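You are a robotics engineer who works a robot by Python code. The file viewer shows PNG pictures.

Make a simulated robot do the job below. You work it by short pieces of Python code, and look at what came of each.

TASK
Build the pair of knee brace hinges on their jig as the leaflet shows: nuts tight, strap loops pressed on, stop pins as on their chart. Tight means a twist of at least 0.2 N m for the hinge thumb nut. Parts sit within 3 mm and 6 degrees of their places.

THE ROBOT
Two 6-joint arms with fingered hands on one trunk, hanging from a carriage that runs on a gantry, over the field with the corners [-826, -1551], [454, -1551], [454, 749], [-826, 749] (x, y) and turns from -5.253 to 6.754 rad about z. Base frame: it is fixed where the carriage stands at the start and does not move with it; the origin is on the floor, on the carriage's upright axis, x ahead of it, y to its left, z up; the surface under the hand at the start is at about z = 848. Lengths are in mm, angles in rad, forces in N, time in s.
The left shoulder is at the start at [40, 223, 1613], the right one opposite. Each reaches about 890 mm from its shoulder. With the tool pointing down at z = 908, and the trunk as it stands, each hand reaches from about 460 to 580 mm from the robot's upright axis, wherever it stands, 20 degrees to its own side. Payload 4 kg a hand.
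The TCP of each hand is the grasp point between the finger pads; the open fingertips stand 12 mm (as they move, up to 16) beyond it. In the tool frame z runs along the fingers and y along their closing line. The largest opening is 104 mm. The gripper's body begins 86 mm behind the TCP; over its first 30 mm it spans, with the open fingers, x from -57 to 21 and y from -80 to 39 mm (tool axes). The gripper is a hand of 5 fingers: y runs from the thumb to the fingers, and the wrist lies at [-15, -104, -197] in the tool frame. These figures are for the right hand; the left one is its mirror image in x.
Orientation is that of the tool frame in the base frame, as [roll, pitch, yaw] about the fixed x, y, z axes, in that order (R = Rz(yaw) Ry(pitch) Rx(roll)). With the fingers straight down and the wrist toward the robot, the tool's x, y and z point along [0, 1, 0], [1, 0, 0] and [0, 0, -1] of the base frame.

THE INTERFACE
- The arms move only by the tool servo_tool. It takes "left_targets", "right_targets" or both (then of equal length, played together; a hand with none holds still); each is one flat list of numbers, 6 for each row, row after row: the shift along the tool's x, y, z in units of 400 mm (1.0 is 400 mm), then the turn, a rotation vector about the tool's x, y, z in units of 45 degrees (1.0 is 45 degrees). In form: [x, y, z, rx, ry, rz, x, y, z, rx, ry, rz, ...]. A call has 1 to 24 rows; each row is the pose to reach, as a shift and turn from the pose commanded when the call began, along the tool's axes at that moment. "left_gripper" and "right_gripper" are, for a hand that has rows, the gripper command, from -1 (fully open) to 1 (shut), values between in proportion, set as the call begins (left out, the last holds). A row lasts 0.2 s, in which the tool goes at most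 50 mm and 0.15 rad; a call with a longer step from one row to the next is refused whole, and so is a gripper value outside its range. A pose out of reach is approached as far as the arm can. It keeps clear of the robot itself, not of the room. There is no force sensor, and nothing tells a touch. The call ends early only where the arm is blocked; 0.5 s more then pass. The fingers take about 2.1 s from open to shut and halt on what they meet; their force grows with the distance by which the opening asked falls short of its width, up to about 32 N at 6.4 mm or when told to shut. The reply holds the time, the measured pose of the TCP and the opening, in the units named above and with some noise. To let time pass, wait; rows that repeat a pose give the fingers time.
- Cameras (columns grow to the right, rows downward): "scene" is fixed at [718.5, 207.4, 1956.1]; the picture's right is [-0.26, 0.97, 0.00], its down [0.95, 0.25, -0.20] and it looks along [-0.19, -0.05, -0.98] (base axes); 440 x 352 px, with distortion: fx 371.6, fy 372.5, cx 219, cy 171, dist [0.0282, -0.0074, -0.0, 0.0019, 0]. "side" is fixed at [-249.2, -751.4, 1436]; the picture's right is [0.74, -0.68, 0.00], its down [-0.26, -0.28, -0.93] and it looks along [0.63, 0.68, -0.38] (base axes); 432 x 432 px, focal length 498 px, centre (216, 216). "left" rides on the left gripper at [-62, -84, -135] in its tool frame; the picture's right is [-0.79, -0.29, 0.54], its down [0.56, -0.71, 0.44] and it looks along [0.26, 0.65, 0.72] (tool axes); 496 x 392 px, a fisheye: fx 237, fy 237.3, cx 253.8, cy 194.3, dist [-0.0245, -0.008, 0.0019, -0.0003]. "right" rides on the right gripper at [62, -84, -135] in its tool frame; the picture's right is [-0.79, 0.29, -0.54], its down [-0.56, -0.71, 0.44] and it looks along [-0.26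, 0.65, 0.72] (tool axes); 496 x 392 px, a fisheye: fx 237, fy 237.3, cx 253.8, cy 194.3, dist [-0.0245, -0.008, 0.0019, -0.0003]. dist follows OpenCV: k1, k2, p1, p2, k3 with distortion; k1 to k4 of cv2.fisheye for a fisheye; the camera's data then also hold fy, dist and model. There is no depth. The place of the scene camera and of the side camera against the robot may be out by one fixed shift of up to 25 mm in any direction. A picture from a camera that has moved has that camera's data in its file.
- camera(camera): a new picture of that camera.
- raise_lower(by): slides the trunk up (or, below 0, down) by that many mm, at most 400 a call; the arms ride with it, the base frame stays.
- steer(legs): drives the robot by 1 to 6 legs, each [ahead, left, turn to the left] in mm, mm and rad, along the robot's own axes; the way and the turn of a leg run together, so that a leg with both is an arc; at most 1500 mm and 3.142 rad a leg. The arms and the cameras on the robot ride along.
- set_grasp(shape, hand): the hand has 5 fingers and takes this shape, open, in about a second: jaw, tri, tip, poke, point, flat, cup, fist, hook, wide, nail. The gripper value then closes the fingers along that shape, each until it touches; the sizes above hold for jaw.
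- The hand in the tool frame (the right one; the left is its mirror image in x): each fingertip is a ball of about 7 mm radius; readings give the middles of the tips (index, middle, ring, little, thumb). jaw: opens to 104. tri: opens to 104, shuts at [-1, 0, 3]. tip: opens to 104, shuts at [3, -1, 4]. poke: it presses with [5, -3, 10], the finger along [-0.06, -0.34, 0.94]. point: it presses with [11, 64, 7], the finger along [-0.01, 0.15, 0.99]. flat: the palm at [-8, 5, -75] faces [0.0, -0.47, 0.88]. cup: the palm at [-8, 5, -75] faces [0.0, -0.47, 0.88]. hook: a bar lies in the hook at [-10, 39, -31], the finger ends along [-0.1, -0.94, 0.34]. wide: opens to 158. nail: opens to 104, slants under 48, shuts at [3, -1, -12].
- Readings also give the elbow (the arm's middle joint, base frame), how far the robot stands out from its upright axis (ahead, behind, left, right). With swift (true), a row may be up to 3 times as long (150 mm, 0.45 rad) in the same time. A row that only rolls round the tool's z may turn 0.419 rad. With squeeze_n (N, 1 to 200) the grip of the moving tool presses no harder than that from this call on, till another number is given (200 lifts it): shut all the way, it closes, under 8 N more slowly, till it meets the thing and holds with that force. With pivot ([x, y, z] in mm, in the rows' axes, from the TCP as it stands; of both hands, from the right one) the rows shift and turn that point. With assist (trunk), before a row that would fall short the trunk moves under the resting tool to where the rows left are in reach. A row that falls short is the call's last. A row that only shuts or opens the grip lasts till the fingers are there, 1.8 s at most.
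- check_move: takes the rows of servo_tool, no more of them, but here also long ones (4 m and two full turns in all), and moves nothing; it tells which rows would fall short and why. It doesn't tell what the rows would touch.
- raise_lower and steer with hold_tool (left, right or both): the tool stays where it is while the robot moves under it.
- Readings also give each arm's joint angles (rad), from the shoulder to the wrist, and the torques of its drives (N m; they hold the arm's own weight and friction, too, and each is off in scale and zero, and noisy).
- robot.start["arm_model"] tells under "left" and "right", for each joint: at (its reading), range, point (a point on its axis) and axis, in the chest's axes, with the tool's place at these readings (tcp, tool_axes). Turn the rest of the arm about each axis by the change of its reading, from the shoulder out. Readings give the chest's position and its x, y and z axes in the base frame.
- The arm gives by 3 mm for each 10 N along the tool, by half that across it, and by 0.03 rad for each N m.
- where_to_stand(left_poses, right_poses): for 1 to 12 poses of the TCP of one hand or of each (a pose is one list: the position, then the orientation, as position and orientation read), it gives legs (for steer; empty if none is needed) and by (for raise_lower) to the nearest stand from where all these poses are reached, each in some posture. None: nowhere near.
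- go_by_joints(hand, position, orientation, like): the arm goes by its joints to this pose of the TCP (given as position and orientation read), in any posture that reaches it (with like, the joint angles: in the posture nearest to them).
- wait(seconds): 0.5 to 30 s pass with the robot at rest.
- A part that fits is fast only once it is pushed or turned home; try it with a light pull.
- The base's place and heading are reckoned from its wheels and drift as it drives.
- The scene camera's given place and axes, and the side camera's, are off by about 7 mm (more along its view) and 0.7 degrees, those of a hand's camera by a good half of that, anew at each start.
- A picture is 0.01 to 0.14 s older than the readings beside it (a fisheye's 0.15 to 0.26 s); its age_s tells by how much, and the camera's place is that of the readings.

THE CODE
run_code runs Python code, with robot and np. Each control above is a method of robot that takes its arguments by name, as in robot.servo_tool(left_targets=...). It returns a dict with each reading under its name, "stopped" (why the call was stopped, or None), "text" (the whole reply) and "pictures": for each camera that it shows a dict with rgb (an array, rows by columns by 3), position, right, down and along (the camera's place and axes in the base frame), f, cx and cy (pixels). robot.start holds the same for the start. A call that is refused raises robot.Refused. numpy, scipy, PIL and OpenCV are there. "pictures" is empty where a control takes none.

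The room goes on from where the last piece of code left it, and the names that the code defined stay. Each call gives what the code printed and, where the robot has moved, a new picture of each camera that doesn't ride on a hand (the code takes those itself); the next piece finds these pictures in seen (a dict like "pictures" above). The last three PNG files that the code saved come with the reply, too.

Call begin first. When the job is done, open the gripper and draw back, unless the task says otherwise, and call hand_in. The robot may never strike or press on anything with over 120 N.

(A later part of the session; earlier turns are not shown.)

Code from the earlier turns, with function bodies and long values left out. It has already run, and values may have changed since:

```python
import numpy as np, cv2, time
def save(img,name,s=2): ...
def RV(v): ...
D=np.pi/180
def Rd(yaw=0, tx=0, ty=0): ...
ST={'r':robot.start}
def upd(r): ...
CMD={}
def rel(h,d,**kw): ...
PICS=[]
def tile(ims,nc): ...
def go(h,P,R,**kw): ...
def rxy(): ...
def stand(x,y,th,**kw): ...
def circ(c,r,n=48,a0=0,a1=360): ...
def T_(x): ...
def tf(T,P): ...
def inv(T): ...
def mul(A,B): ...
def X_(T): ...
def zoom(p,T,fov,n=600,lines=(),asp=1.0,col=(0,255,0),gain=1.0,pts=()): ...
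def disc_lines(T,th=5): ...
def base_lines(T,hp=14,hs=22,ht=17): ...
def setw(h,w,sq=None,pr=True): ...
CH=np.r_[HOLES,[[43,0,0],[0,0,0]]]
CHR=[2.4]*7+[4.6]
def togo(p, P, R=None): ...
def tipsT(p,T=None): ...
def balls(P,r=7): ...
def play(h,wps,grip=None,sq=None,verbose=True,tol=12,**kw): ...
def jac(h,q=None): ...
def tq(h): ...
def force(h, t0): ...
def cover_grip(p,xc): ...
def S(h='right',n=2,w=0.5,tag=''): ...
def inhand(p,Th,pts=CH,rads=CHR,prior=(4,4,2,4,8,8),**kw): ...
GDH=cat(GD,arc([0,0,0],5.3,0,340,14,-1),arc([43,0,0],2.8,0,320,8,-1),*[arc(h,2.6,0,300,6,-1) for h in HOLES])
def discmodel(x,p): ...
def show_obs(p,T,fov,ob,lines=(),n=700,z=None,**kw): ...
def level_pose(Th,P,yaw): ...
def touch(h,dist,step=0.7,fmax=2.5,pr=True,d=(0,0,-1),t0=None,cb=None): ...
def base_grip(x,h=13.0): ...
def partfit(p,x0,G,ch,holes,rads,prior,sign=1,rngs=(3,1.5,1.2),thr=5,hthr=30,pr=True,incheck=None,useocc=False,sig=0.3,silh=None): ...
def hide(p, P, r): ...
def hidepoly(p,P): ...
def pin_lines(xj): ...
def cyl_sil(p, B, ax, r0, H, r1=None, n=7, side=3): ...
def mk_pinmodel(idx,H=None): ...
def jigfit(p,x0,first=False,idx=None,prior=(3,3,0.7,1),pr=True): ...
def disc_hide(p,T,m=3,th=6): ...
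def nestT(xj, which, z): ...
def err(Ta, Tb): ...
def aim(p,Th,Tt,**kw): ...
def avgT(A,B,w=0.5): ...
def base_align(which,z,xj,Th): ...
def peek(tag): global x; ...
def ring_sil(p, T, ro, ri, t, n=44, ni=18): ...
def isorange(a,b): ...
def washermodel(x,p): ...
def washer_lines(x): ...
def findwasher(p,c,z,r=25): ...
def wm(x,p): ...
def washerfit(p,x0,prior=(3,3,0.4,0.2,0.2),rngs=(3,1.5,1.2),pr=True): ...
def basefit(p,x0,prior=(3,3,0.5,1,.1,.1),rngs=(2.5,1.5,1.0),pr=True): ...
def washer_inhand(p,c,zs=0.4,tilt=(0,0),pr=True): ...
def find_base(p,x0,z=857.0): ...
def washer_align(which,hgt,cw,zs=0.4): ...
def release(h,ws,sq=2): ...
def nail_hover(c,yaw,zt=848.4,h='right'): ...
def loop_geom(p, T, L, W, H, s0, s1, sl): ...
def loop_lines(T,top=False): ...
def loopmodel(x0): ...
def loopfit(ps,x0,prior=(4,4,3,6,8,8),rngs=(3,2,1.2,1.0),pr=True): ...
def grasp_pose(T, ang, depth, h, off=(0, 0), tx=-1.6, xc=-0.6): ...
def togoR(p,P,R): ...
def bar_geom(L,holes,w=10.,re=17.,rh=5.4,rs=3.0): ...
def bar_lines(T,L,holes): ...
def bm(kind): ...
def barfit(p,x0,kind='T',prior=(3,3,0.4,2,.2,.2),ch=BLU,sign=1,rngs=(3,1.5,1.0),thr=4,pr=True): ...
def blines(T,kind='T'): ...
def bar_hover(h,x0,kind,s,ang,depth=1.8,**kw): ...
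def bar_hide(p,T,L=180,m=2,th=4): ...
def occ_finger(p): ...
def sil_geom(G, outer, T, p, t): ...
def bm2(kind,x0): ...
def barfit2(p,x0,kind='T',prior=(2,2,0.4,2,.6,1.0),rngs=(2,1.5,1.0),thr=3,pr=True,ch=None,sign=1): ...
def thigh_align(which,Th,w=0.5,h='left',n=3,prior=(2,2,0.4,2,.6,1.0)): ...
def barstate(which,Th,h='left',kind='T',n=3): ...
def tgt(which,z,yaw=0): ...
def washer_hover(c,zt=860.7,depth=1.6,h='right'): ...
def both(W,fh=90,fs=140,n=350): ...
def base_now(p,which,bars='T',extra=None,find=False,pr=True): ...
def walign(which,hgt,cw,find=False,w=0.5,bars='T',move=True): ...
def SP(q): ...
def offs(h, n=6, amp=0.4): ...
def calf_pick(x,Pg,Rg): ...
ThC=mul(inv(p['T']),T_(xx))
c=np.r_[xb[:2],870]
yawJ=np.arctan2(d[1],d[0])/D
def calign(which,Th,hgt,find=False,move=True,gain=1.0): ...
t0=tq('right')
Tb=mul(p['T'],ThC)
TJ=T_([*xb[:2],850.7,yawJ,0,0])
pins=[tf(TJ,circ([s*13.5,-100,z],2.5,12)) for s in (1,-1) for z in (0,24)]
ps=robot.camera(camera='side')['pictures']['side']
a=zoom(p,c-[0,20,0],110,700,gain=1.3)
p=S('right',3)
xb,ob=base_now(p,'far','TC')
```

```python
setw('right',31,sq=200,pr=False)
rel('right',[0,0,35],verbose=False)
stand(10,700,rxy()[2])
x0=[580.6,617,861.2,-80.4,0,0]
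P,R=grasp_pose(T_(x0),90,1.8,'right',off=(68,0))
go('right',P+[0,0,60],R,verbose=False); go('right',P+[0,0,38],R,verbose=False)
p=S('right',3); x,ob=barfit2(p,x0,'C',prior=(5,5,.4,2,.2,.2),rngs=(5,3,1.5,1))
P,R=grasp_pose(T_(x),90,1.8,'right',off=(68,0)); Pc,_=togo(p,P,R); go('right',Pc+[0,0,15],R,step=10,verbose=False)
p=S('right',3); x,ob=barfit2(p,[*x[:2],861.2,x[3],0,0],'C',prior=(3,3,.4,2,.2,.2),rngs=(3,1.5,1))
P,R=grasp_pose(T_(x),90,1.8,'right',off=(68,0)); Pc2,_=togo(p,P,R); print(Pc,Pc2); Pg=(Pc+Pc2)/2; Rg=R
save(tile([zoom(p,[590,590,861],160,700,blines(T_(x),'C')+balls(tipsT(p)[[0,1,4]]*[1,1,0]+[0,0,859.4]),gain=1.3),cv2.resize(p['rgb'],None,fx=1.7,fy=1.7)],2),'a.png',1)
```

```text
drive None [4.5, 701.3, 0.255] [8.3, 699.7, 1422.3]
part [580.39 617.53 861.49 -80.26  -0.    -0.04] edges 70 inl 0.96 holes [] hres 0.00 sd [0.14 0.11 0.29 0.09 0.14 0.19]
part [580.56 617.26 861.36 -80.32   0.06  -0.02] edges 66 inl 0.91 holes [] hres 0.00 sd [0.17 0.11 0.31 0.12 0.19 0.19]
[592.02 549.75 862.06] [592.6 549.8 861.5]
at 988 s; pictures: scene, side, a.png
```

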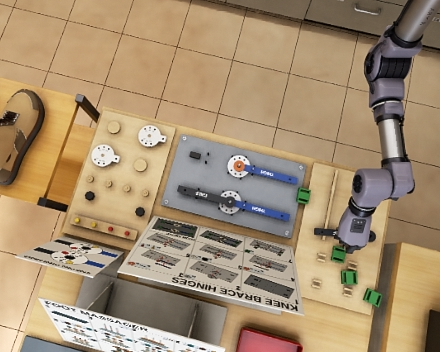

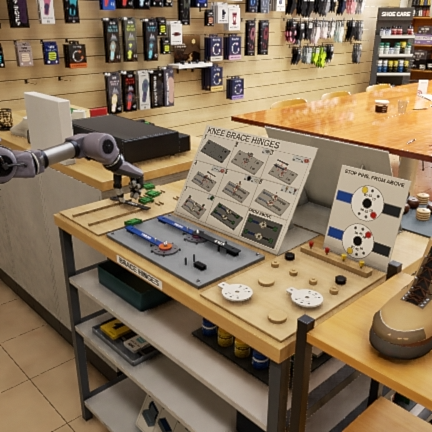

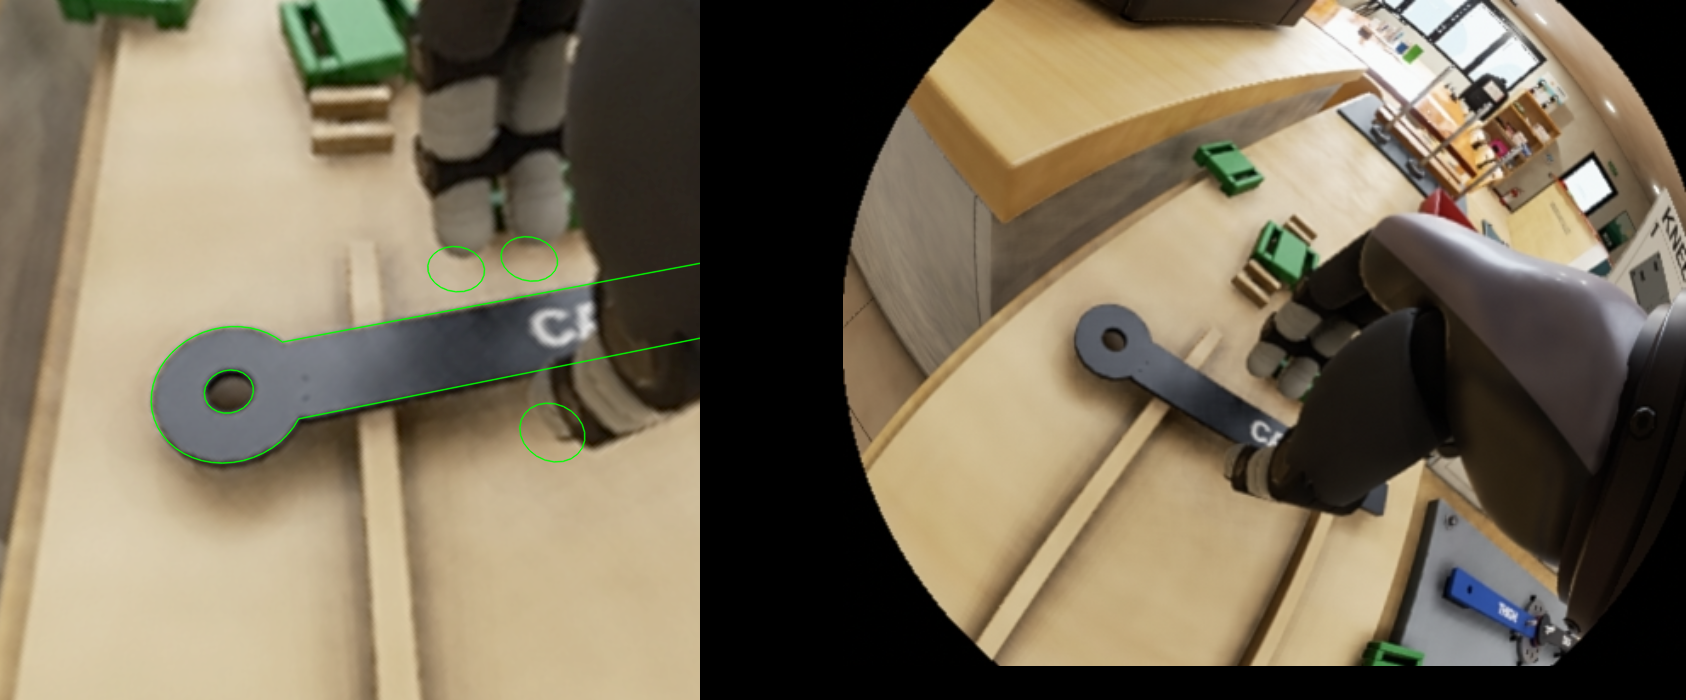

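```python
p,x2,ThC=calf_pick(x,Pg,Rg)
a=zoom(p,[590,590,871],140,700,blines(T_(x2),'C'),gain=1.3)
rel('right',[-25,0,35],step=8,verbose=False)
p=S('right',3); x2,ob=barfit2(p,X_(mul(p['T'],ThC)),'C',prior=(3,3,.6,3,1,1),rngs=(3,1.5,1)); T2=mul(inv(p['T']),T_(x2)); print(T2[0]); ThC=avgT(ThC,T2)
Tb=mul(p['T'],ThC); print(X_(Tb))
save(tile([zoom(p,x2[:3]-[0,30,0],140,700,blines(Tb,'C'),gain=1.3),zoom(p,tf(Tb,[125,0,0]),140,700,blines(Tb,'C'),gain=1.3)],2),'a.png',1)
```

```text
touch 864.8:0.8 863.8:-0.0 862.8:-1.2 861.8:0.9 F [-0.83  0.26  0.85] read [593.  550.4 861.5] 
part [580.99 616.75 861.18 -80.25   0.03   0.03] edges 63 inl 0.92 holes [] hres 0.00 sd [0.17 0.11 0.29 0.16 0.19 0.19]
ball z vs top [-2.47 -1.97 -2.6 ] T [592.95 550.56 862.26]
11.8 [[6.7, 13.3, 5.0], [-9.4, 14.0, 3.2], [-27.1, -7.0, -61.7], [-42.4, -9.6, -67.1], [-2.3, -15.5, 2.2]]
part [579.24 615.72 869.49 -77.94  -1.94   2.86] edges 59 inl 0.83 holes [] hres 0.00 sd [0.25 0.14 0.48 0.42 0.65 0.52]
[66.41 -3.59  1.67]
part [552.93 613.84 904.99 -77.93  -2.     1.94] edges 60 inl 0.87 holes [] hres 0.00 sd [0.24 0.12 0.46 0.36 0.59 0.54]
[66.51 -3.95  2.21]
[553.11 613.82 905.26 -77.95  -1.97   2.35]
at 997 s; pictures: scene, side, a.png
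```

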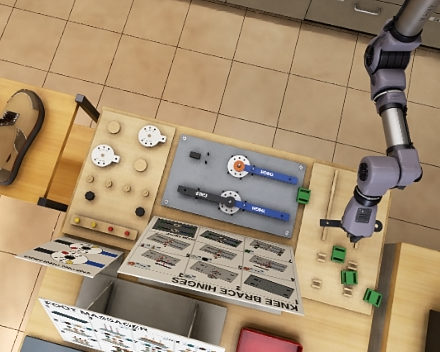

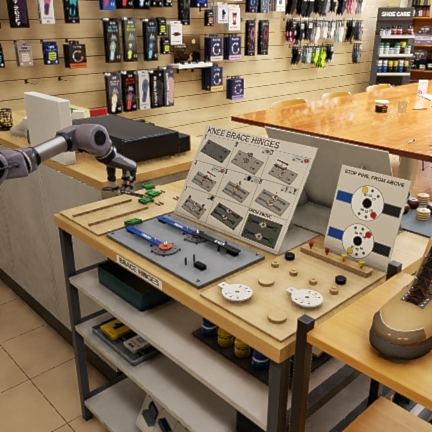

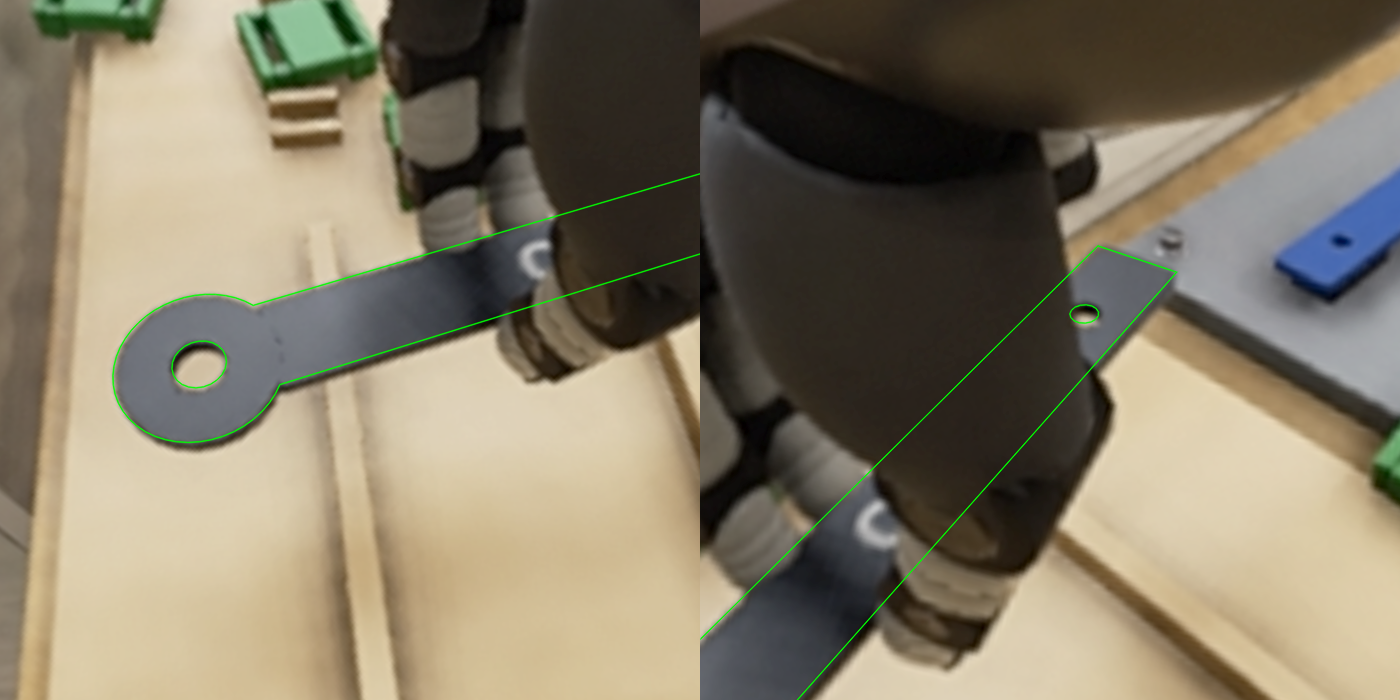

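```python
rel('right',[-10,0,12],verbose=False)
stand(-100,285,rxy()[2])
P,R=level_pose(ThC,[473.2,199.8,896],-90); go('right',P+[0,0,18],R,step=15,rstep=0.05,verbose=False); go('right',P,R,step=10)
p,x,xb=calign('near',ThC,28,find=True,move=False)
c=np.r_[xb[:2],870]; Tb=mul(p['T'],ThC)
q=SP(PICS[-1]); xf,ob=base_now(q,'far','TC',find=True); d=xf[:2]-xb[:2]; print('jig yaw',np.arctan2(d[1],d[0])/D,np.hypot(*d))
TJ=T_([*xb[:2],850.7,0,0,0]); pins=[tf(TJ,circ([s*13.5,-100,z],2.5,12)) for s in (1,-1) for z in (0,24)]
save(tile([zoom(p,c-[0,20,0],130,700,blines(Tb,'C')+base_lines(T_(xb),12,21,16),gain=1.3),zoom(p,tf(Tb,[125,0,-10]),120,700,blines(Tb,'C')+pins,gain=1.6)],2),'a.png',1)
```

```text
drive None [-99.8, 282.8, 0.26] [-100.8, 283.7, 1422.0]
right at [473.7 133.7 895.8] dev [-0.23  0.49 -0.68] rotdev(deg) [-0.06 -0.24 -0.08] w 11.6 t 1003.2
nominal vs base [ 0.26  1.44 37.69 -0.07 -0.29 -0.14] | fit [ 0.33  1.65 38.78  0.36 -0.78 -0.67] n 77 [472.83 200.13 857.34  89.37]
part [585.59 200.4  857.35  90.39  -0.01  -0.03] edges 76 inl 0.96 holes [] hres 0.00 sd [0.38 0.1  0.36 0.31 0.1  0.09]
jig yaw 0.1342003763641843 112.76842103867432
at 1004 s; pictures: scene, side, a.png
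```

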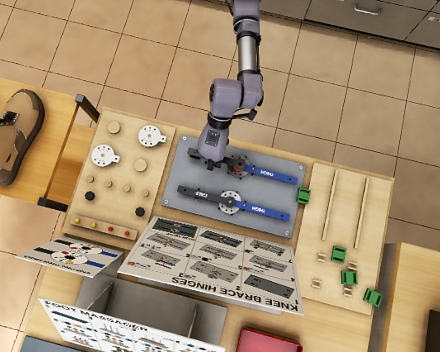

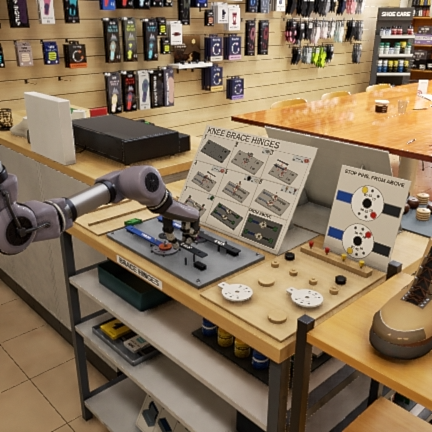

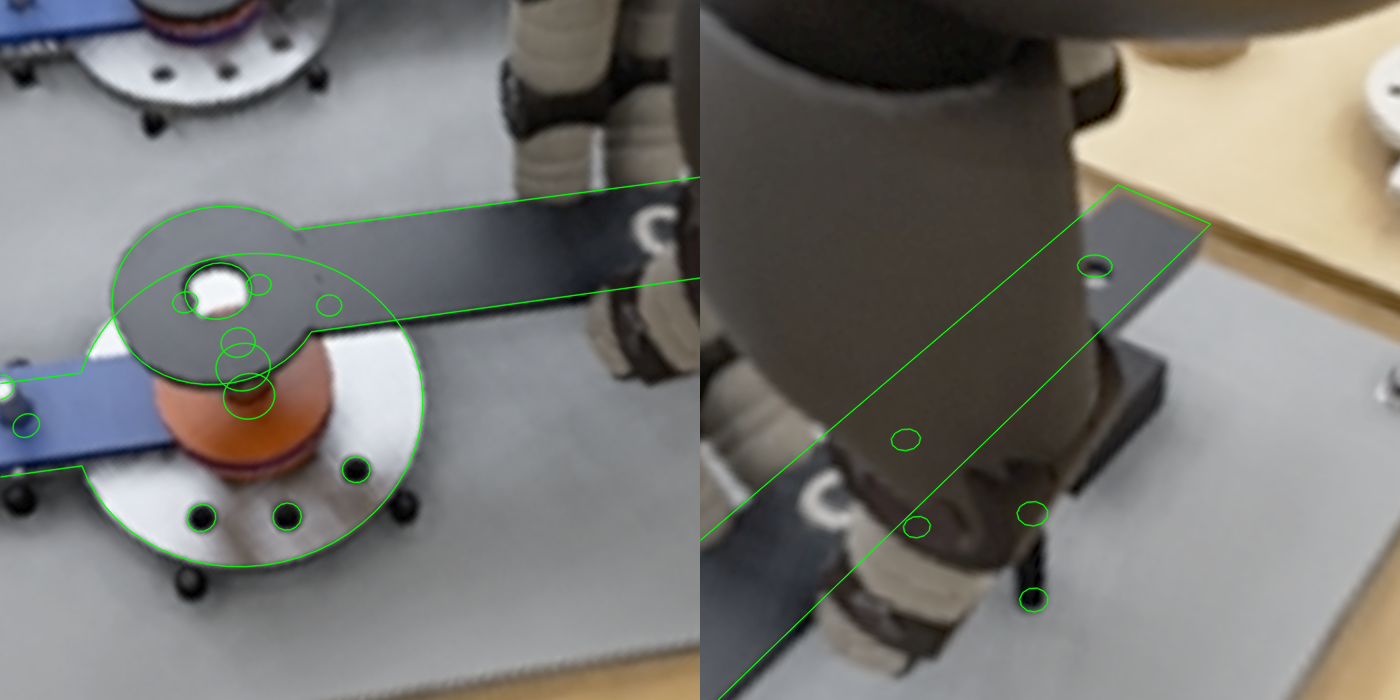

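```python
ThC=mul(ThC,mul((np.array([66,0,-2.]),RV([0,0.9*D,0])),(np.array([-66,0,2.]),np.eye(3)))); print(X_(mul(p['T'],ThC)))
p,x,xb=calign('near',ThC,28)
p,x,xb=calign('near',ThC,27,gain=0.6)
t0=tq('right'); touch('right',6,1,2.5)
p,x,xb=calign('near',ThC,20.5,gain=0.6); Tb=mul(p['T'],ThC)
TJ=T_([*xb[:2],850.7,0,0,0]); pins=[tf(TJ,circ([s*13.5,-100,z],2.5,12)) for s in (1,-1) for z in (0,24)]
save(tile([zoom(p,c-[0,20,0],100,700,blines(Tb,'C')+[circ([*xb[:2],xb[2]+21],3)],gain=1.3),zoom(p,tf(Tb,[125,0,-10]),120,700,blines(Tb,'C')+pins,gain=1.6)],2),'a.png',1)
```

```text
[473.08 201.54 896.06 -90.01   0.83  -0.29]
nominal vs base [ 0.25  1.41 38.74  0.83 -0.29 -0.14] | fit [ 0.19  1.63 39.01  0.5  -0.71 -0.6 ] n 75 [472.83 200.16 857.32  89.49]
nominal vs base [ 0.27  0.34 28.53  0.13  0.39  0.27] | fit [ 0.19  0.51 28.78 -0.47 -0.21 -0.28] n 75 [472.91 199.31 858.25  89.4 ]
touch 884.3:0.2 883.3:1.1 882.3:-1.6 881.3:-0.9 880.3:-0.9 879.3:-0.7 F [ 0.75  0.08 -0.73] read [474.7 131.7 879.5] 
nominal vs base [ 1.07 -0.26 21.49  0.25 -0.2  -0.16] | fit [ 1.06 -0.11 22.67  0.93 -0.76 -0.62] n 81 [472.39 199.74 858.03  89.51]
at 1010 s; pictures: scene, side, a.png
```

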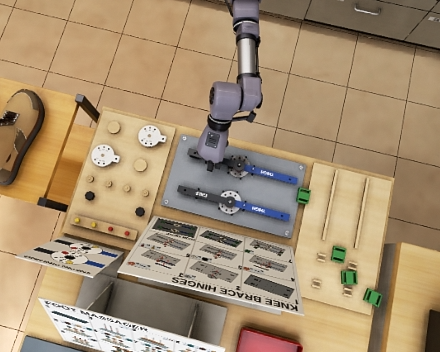

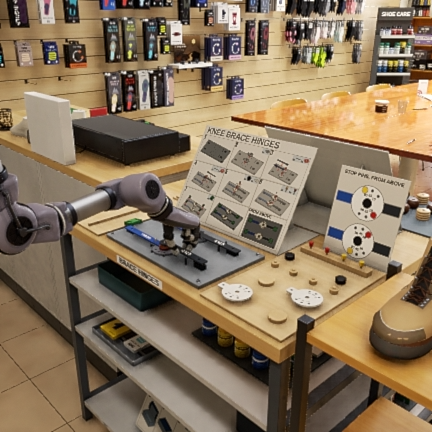

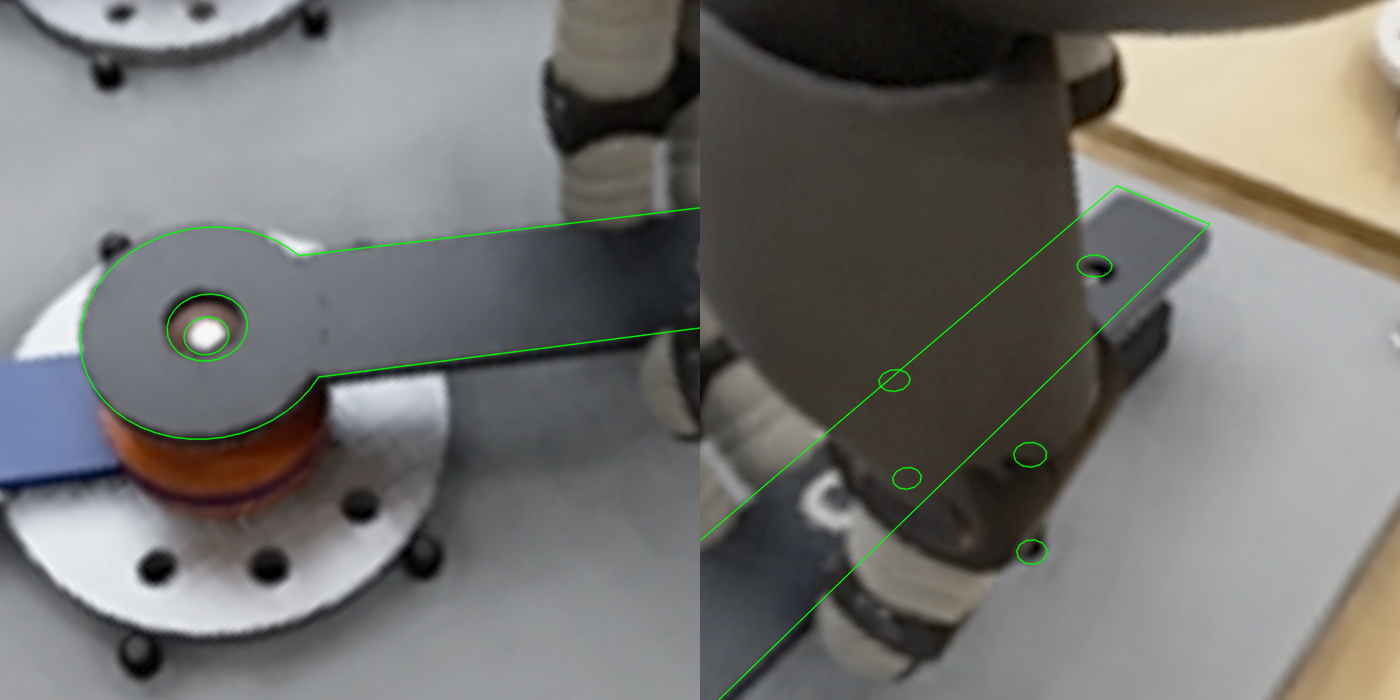

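```python
hit=touch('right',4.2,0.7,2.5)
p,x,xb=calign('near',ThC,20.5,move=False); Tb=mul(p['T'],ThC); a=zoom(p,c-[0,20,0],100,700,blines(Tb,'C')[1:2],gain=1.3)
if not hit: hit=touch('right',2.8,0.7,2.5)
p,x,xb=calign('near',ThC,20.5,move=False); Tb=mul(p['T'],ThC)
save(tile([a,zoom(p,c-[0,20,0],100,700,blines(Tb,'C')[1:2],gain=1.3)],2),'a.png',1)
save(zoom(p,tf(Tb,[125,0,-10]),120,600,blines(Tb,'C'),gain=1.6),'b.png',1)
```

```text
touch 877.9:-0.4 877.2:0.0 876.5:-0.4 875.8:2.0 875.1:0.7 874.4:-1.4 F [ 1.87 -0.37 -1.45] read [474.3 133.4 874.2] 
nominal vs base [ 0.14  0.64 16.52  0.25 -0.16 -0.18] | fit [ 1.08  1.08 14.96 -0.83  0.91 -1.06] n 94 [472.54 199.99 858.47  89.43]
touch 873.7:2.2 873.0:-0.1 872.3:0.9 871.6:-0.9 F [ 1.24 -0.11 -0.91] read [474.5 131.9 873.1] 
nominal vs base [ 0.02 -0.1  14.35  0.31 -0.16 -0.11] | fit [ 1.97  0.52 11.07  0.33  2.18  1.1 ] n 100 [472.51 199.7  857.6   89.57]
at 1016 s; pictures: scene, side, a.png, b.png
```

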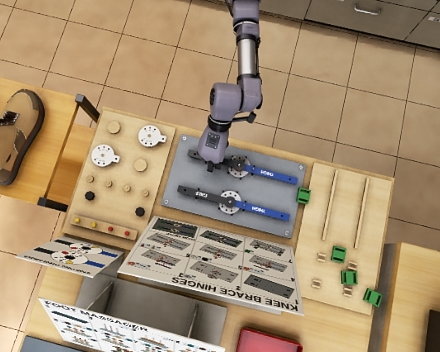

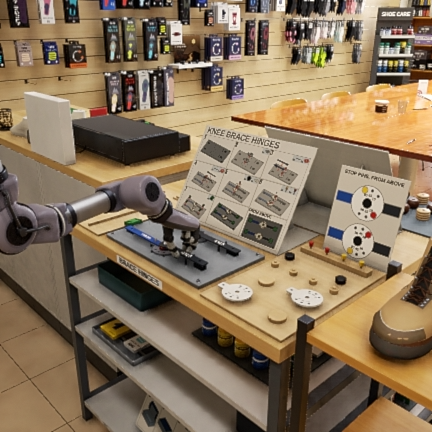

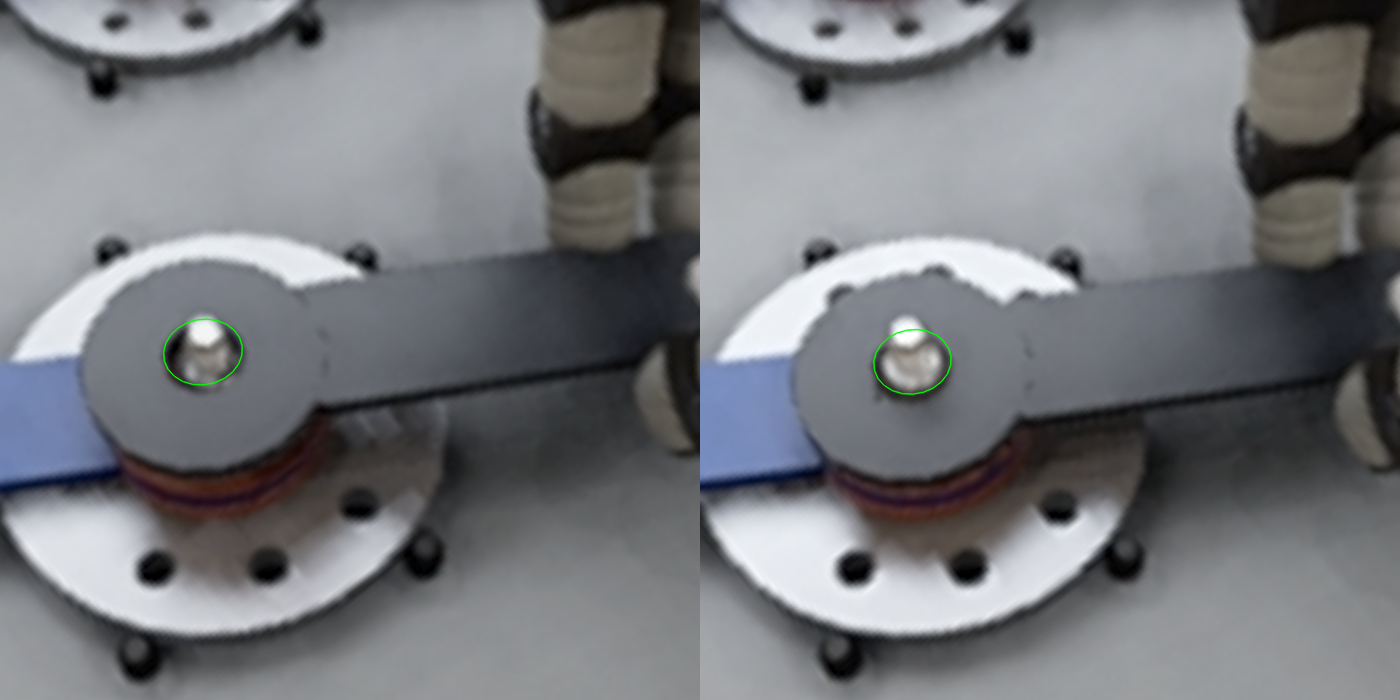

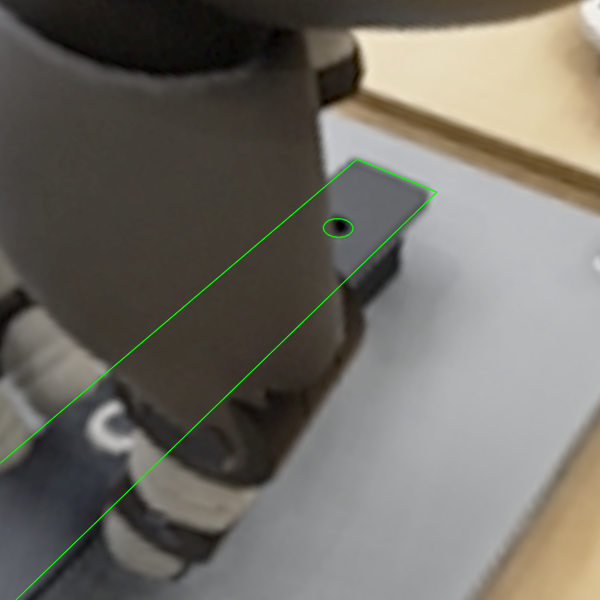

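```python
hit=touch('right',4.9,0.7,2.5,t0=t0)
p,x,xb=calign('near',ThC,20.5,move=False); a=zoom(p,c-[0,20,0],110,700,gain=1.3)
release('right',[16,21,31])
rel('right',[0,0,12],step=6,verbose=False); rel('right',[0,0,18],verbose=False)
p=S('right',3); xb,ob=base_now(p,'near','TC')
save(tile([a,zoom(p,c-[0,20,0],110,700,blines(T_([*xb[:2],xb[2]+11,yawJ-90,0,0]),'C')[:1],gain=1.3)],2),'a.png',1)
setw('right',31,sq=200,pr=False)
go('right',[480,20,930],Rd(0,-1.6),verbose=False)
p=S('right',3); save(p['rgb'],'b.png',2)
```

```text
touch 870.9:-0.3 870.2:-0.7 869.5:8.3 F [-2.66  0.43  8.33] read [475.  133.4 874.4] HIT
nominal vs base [ 1.94 -0.28 16.77  0.38 -0.67 -0.16] | fit [ 1.7   0.17 14.37 -0.13 -0.09 -0.84] n 80 [473.32 200.23 858.22  90.1 ]
part [473.   201.02 857.19  89.82   0.01  -0.02] edges 110 inl 0.97 holes [] hres 0.00 sd [0.09 0.05 0.19 0.14 0.09 0.1 ]
at 1027 s; pictures: scene, side, a.png, b.png
```

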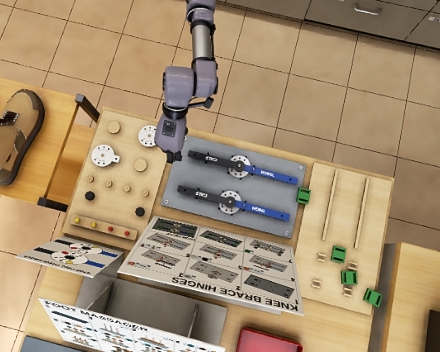

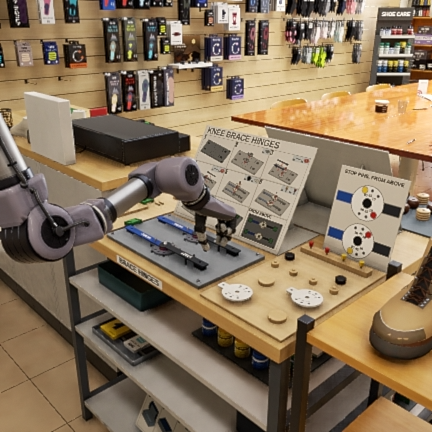

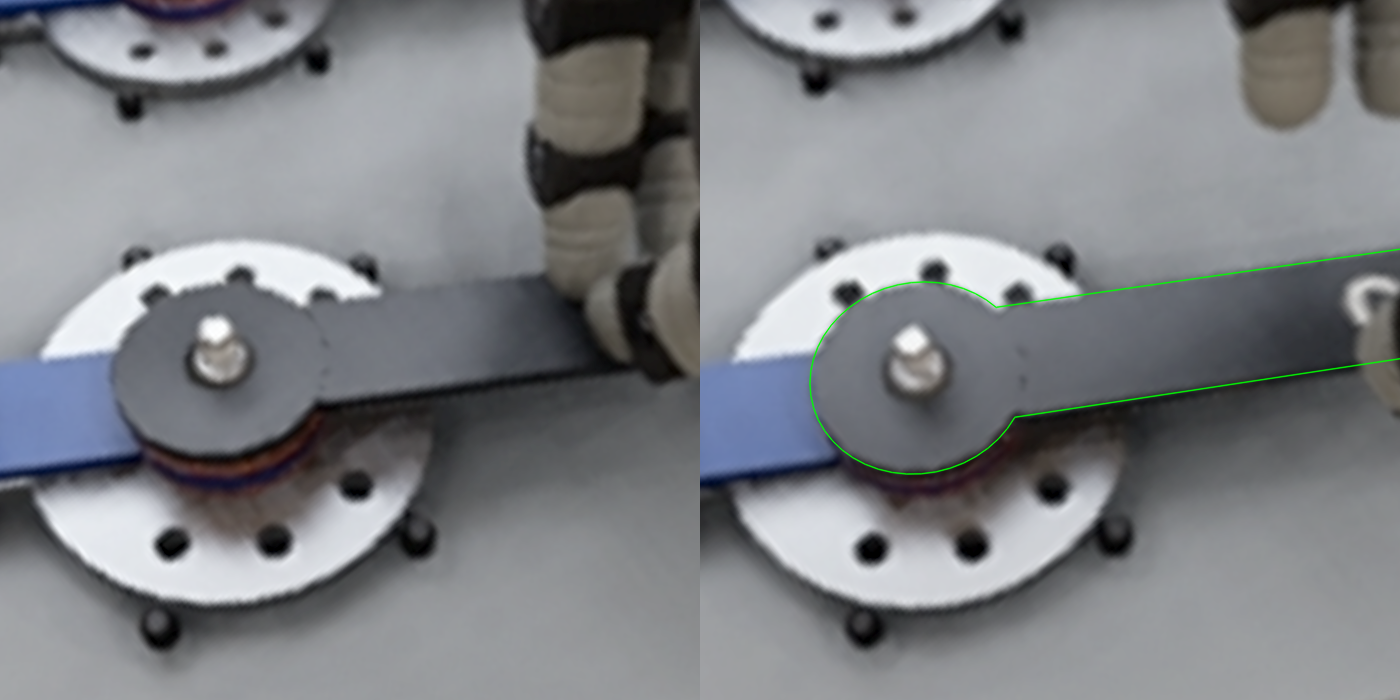

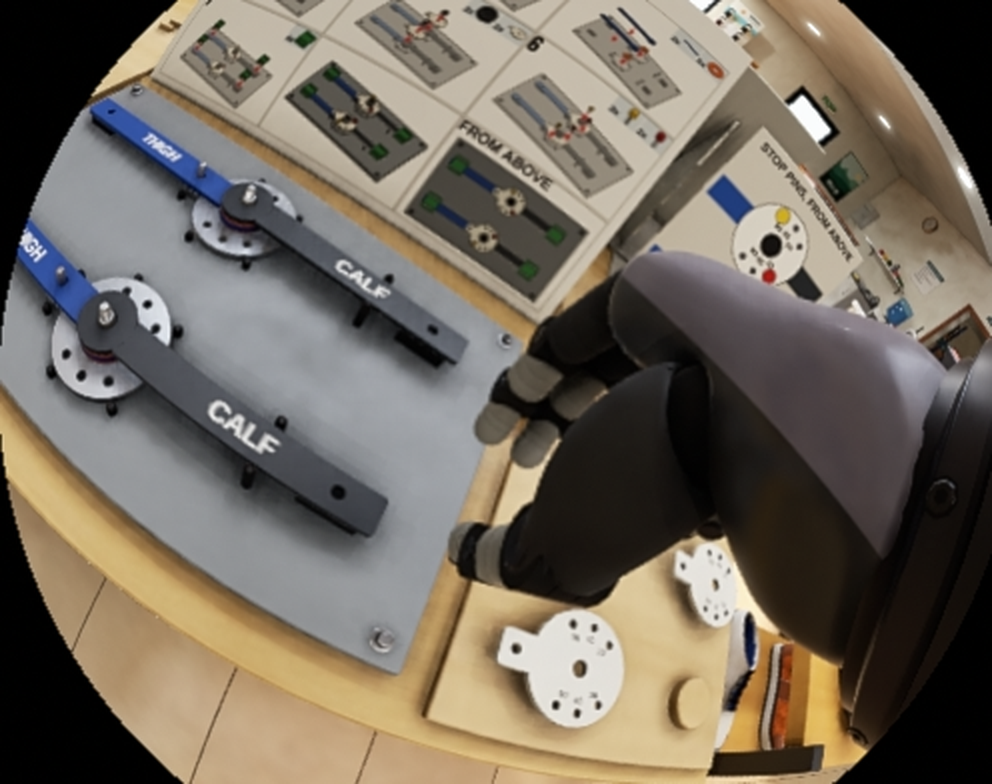

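```python
go('right',[450,30,950],Rd(10,-1.6),verbose=False)
stand(-70,190,0)
setw('right',80,sq=200)
def coverfit(p,x0,prior=(4,4,.4,3,.2,.2),rngs=(4,2,1.2),ch=[-0.6,0,1],sign=1,pr=True):
    x0=np.array(x0,float); G=sil_geom(GDH,np.arange(len(GDH[0]))<94,T_(x0),p,3.4)
    G=[g[:94] for g in G]
    return partfit(p,x0,G,ch,CH,CHR,prior,sign=sign,rngs=rngs,thr=4,pr=pr,useocc=True)
print(CH,CHR)
x0=[449.5,-90,861.4,92,0,0]
P,R=grasp_pose(T_(x0),-90,2.0,'right')
go('right',P+[0,0,60],R,verbose=False); go('right',P+[0,-10,36],R,verbose=False)
p=S('right',3); x,ob=coverfit(p,x0,rngs=(5,3,1.5,1.2))
save(tile([zoom(p,x[:3],140,700,disc_lines(T_(x)),gain=1.0),cv2.resize(p['rgb'],None,fx=1.7,fy=1.7)],2),'a.png',1)
```

```text
drive None [-69.4, 187.5, 0.002] [-70.1, 189.7, 1423.4]
right w 80.6 idx [10.8 46.3  3.7] mid [-10.5  47.4   3.7] thumb [ -1.1 -48.3   2.6]
[[ 10.99  23.56   0.  ]
 [ -4.51  25.61   0.  ]
 [-18.38  18.38   0.  ]
 [ 10.99 -23.56   0.  ]
 [ -4.51 -25.61   0.  ]
 [-18.38 -18.38   0.  ]
 [ 43.     0.     0.  ]
 [  0.     0.     0.  ]] [2.4, 2.4, 2.4, 2.4, 2.4, 2.4, 2.4, 4.6]
part [450.31 -91.29 861.19  91.21  -0.02   0.23] edges 90 inl 0.70 holes [0, 1, 3, 4, 5, 6, 7] hres 1.11 sd [0.12 0.07 0.2  0.12 0.17 0.16]
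at 1035 s; pictures: scene, side, a.png
```

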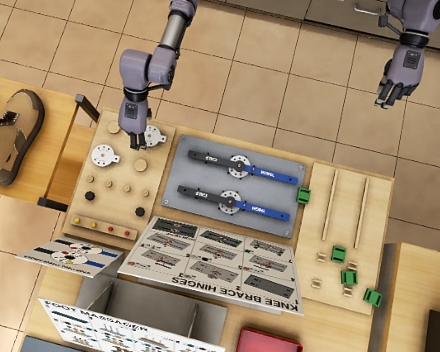

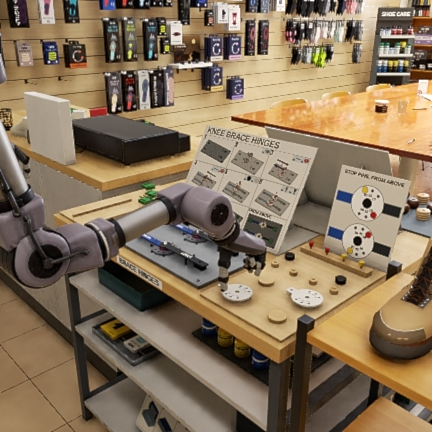

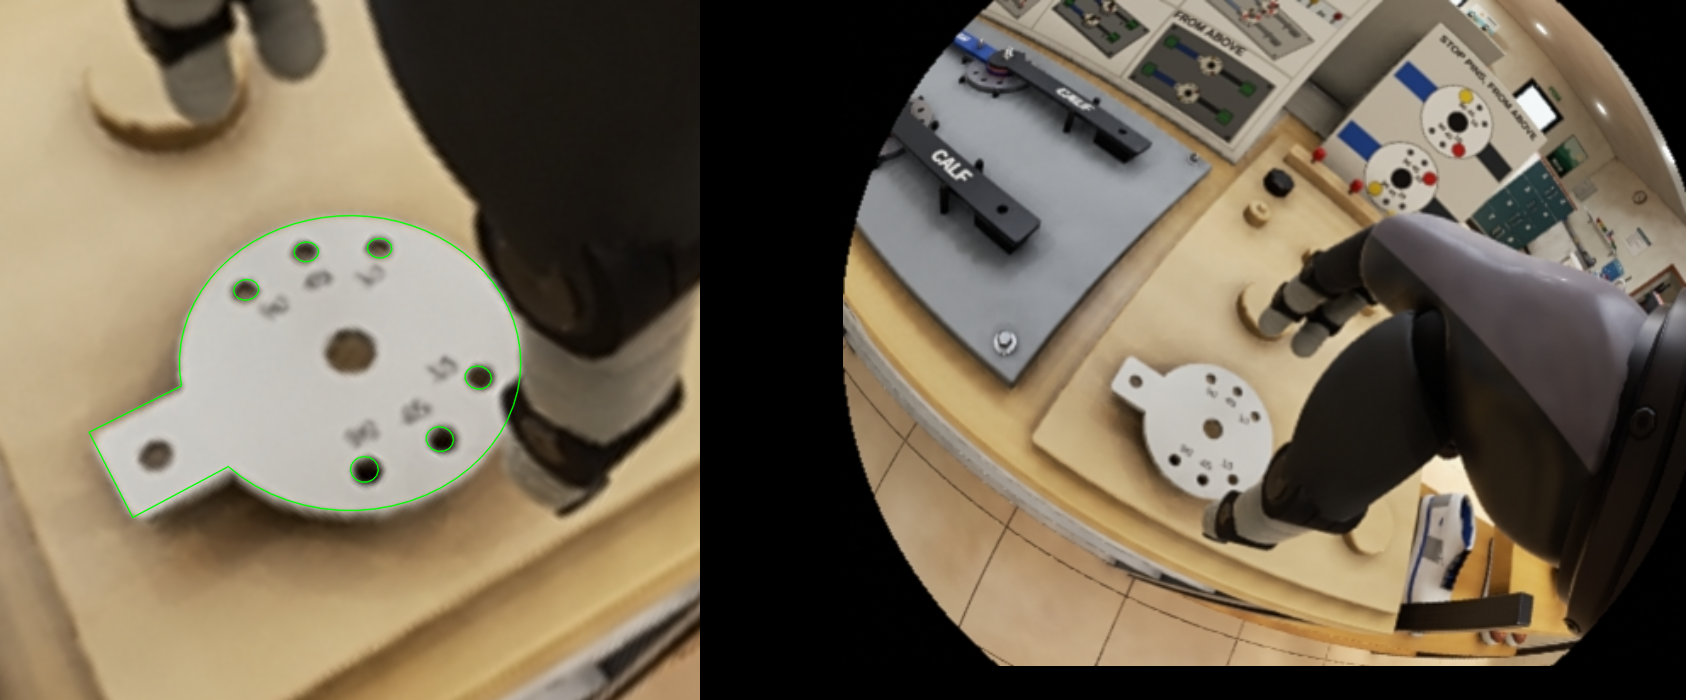

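```python
def cover_pick(p,x,sq=6):
    Ps=[]
    for dz in (18,9,4):
        P,R=grasp_pose(T_([*x[:2],861.3,x[3],0,0]),-90,2.1,'right',off=(0,0.5)); Pc,_=togo(p,P,R); Ps.append(Pc); go('right',Pc+[0,0,dz],R,step=8,verbose=False)
        p=S('right',2); x,ob=coverfit(p,[*x[:2],861.3,x[3],0,0],rngs=(3,1.5,1.2))
    P,R=grasp_pose(T_([*x[:2],861.3,x[3],0,0]),-90,2.1,'right',off=(0,0.5)); Pc,_=togo(p,P,R); Ps.append(Pc); Pg=np.mean(Ps[1:],0); print(np.array(Ps))
    o=offs('right',4); Pg[2]=0.5*Pg[2]+0.5*(P[2]-o[2])
    go('right',Pg+[0,0,3],R,verbose=False); touch('right',3,1,3)
    setw('right',73)
    play('right',[CMD['right']],grip=1,sq=sq,verbose=False); upd(robot.wait(seconds=0.8)); print(ST['r']['right_width'],ST['r']['right_fingertips'])
    p=S('right',2); x1,ob=coverfit(p,x,prior=(4,4,.5,3,2,2),rngs=(3,1.5,1.2)); a=zoom(p,x[:3],130,600,disc_lines(T_(x1)))
    if ST['r']['right_width']<55: return p,x1,None,a
    rel('right',[0,0,10],step=4,verbose=False)
    p=S('right',3); x2,ob=coverfit(p,x1+[0,0,10,0,0,0],prior=(4,4,.7,3,2,2),rngs=(3,1.5,1.2)); Th=mul(inv(p['T']),T_(x2)); print(Th[0],ST['r']['right_width'])
    return p,x2,Th,a
p,x2,ThV,a=cover_pick(p,x)
save(tile([a,zoom(p,x2[:3],130,600,disc_lines(T_(x2)))],2),'a.png',1)
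```

```text
part [451.11 -89.82 860.63  92.06   0.01   0.38] edges 68 inl 0.57 holes [0, 3, 4, 5, 6, 7] hres 1.07 sd [0.15 0.08 0.26 0.18 0.18 0.18]
part [451.36 -90.73 860.72  90.96   0.07   0.31] edges 61 inl 0.56 holes [1, 3, 4, 6, 7] hres 1.25 sd [0.16 0.07 0.23 0.11 0.17 0.15]
part [451.08 -90.97 860.7   93.29   0.09   0.38] edges 58 inl 0.64 holes [3, 4, 7] hres 1.12 sd [0.15 0.1  0.25 0.17 0.17 0.17]
[[449.42 -92.58 862.3 ]
 [450.03 -92.53 863.4 ]
 [449.93 -91.39 862.78]
 [449.63 -92.95 862.85]]
offs [ 0.63  1.41 -0.7 ] sd [0.23 0.65 0.43]
touch 865.2:-1.2 864.2:0.3 863.2:-0.7 F [ 0.32 -0.44 -0.73] read [450.4 -91.2 862.6] 
right w 74.4 idx [10.3 44.   4.3] mid [-9.3 42.6  4. ] thumb [ -0.9 -45.6   2.5]
62.9 [[9.2, 37.7, 4.1], [-10.1, 37.2, 4.9], [-27.3, -5.7, -63.9], [-41.5, -9.4, -68.1], [0.1, -40.2, 2.8]]
part [452.17 -89.95 861.53  93.17   0.57   2.41] edges 42 inl 0.83 holes [3, 6, 7] hres 1.46 sd [0.25 0.08 0.31 0.31 0.43 0.4 ]
part [449.58 -90.88 871.49  91.48   0.67   4.23] edges 47 inl 0.77 holes [6] hres 0.52 sd [0.33 0.07 0.63 0.32 0.73 0.45]
[1.36 0.36 1.02] 63.4
at 1048 s; pictures: scene, side, a.png
```

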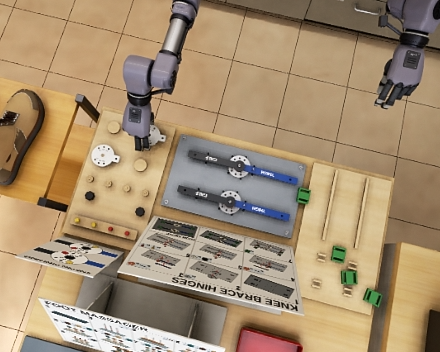

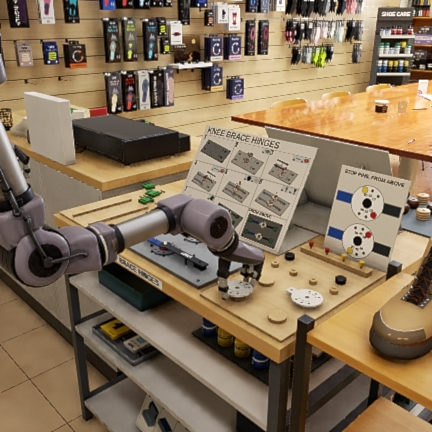

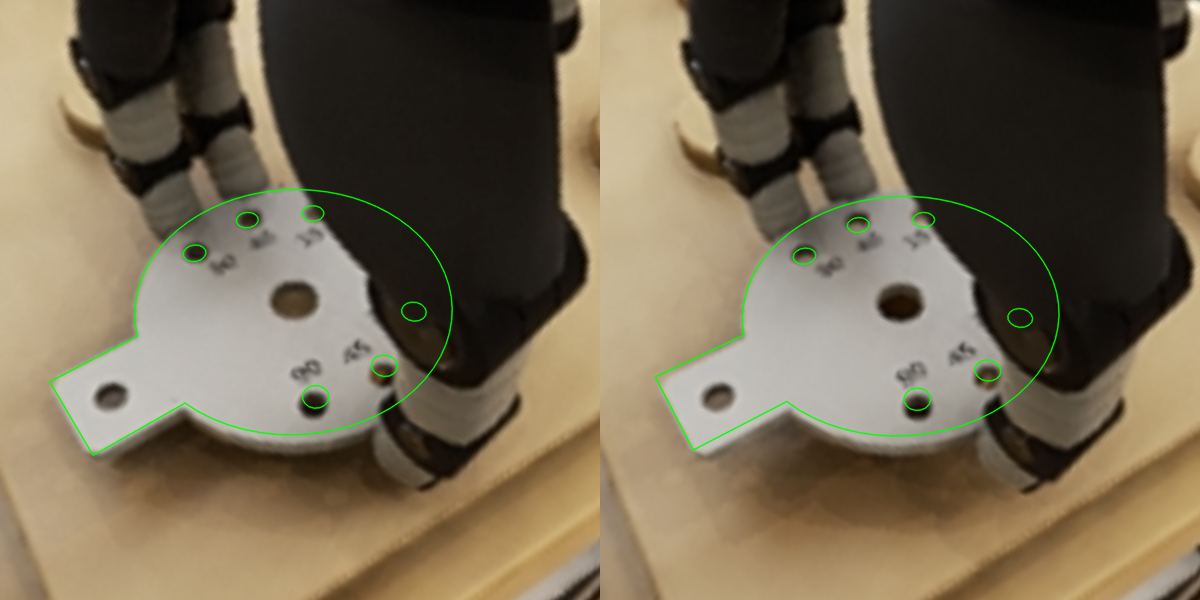

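```python
def coverfit(p,x0,prior=(4,4,.4,3,.2,.2),rngs=(3,1.5,1.2),ch=[0,0,1],sign=1,pr=True):
    x0=np.array(x0,float); T=T_(x0); c=tf(inv(T),p['position']); G=[g.copy() for g in GDH]
    f=((c-G[0])*G[1]).sum(1)>0; hole=np.arange(len(f))>=94
    keep=~(hole&f)|(np.arange(len(f))<0)
    G[0][f&~hole,2]-=0.5; G[0][f&hole,2]-=1.0
    return partfit(p,x0,G,ch,[],2.4,prior,sign=sign,rngs=rngs,thr=5,pr=pr)
xs=[]
for ch in ([0,0,1],[-0.3,0,1]):
    x3,ob=coverfit(p,[*x2[:2],871.3,91.5,0,0],prior=(4,4,1,3,3,3),ch=ch); xs.append(x3); print(mul(inv(p['T']),T_(x3))[0])
q=SP(PICS[-3]); xq,ob=coverfit(q,[451,-91,861.3,91.5,0,0],prior=(4,4,1,3,3,3))
save(tile([zoom(p,x2[:3],120,700,disc_lines(T_(xs[0]))+[tf(T_(xs[0]),circ([43,0,0],2.8)),tf(T_(xs[0]),circ([0,0,0],5.3))]),zoom(q,xq[:3],120,700,disc_lines(T_(xq))+[tf(T_(xq),circ([43,0,0],2.8)),tf(T_(xq),circ([0,0,0],5.3))])],2),'a.png',1)
```

```text
part [449.22 -90.8  871.44  91.53  -1.45   0.51] edges 88 inl 0.80 holes [] hres 0.00 sd [0.19 0.07 0.3  0.19 0.37 0.32]
[1.46 0.01 1.07]
part [449.22 -90.79 871.4   91.58  -1.33   0.56] edges 90 inl 0.80 holes [] hres 0.00 sd [0.19 0.07 0.29 0.18 0.34 0.3 ]
[1.47 0.01 1.1 ]
part [449.55 -89.74 861.92  92.28  -0.16   0.54] edges 113 inl 0.81 holes [] hres 0.00 sd [0.15 0.07 0.24 0.15 0.29 0.22]
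at 1048 s; pictures: a.png
```

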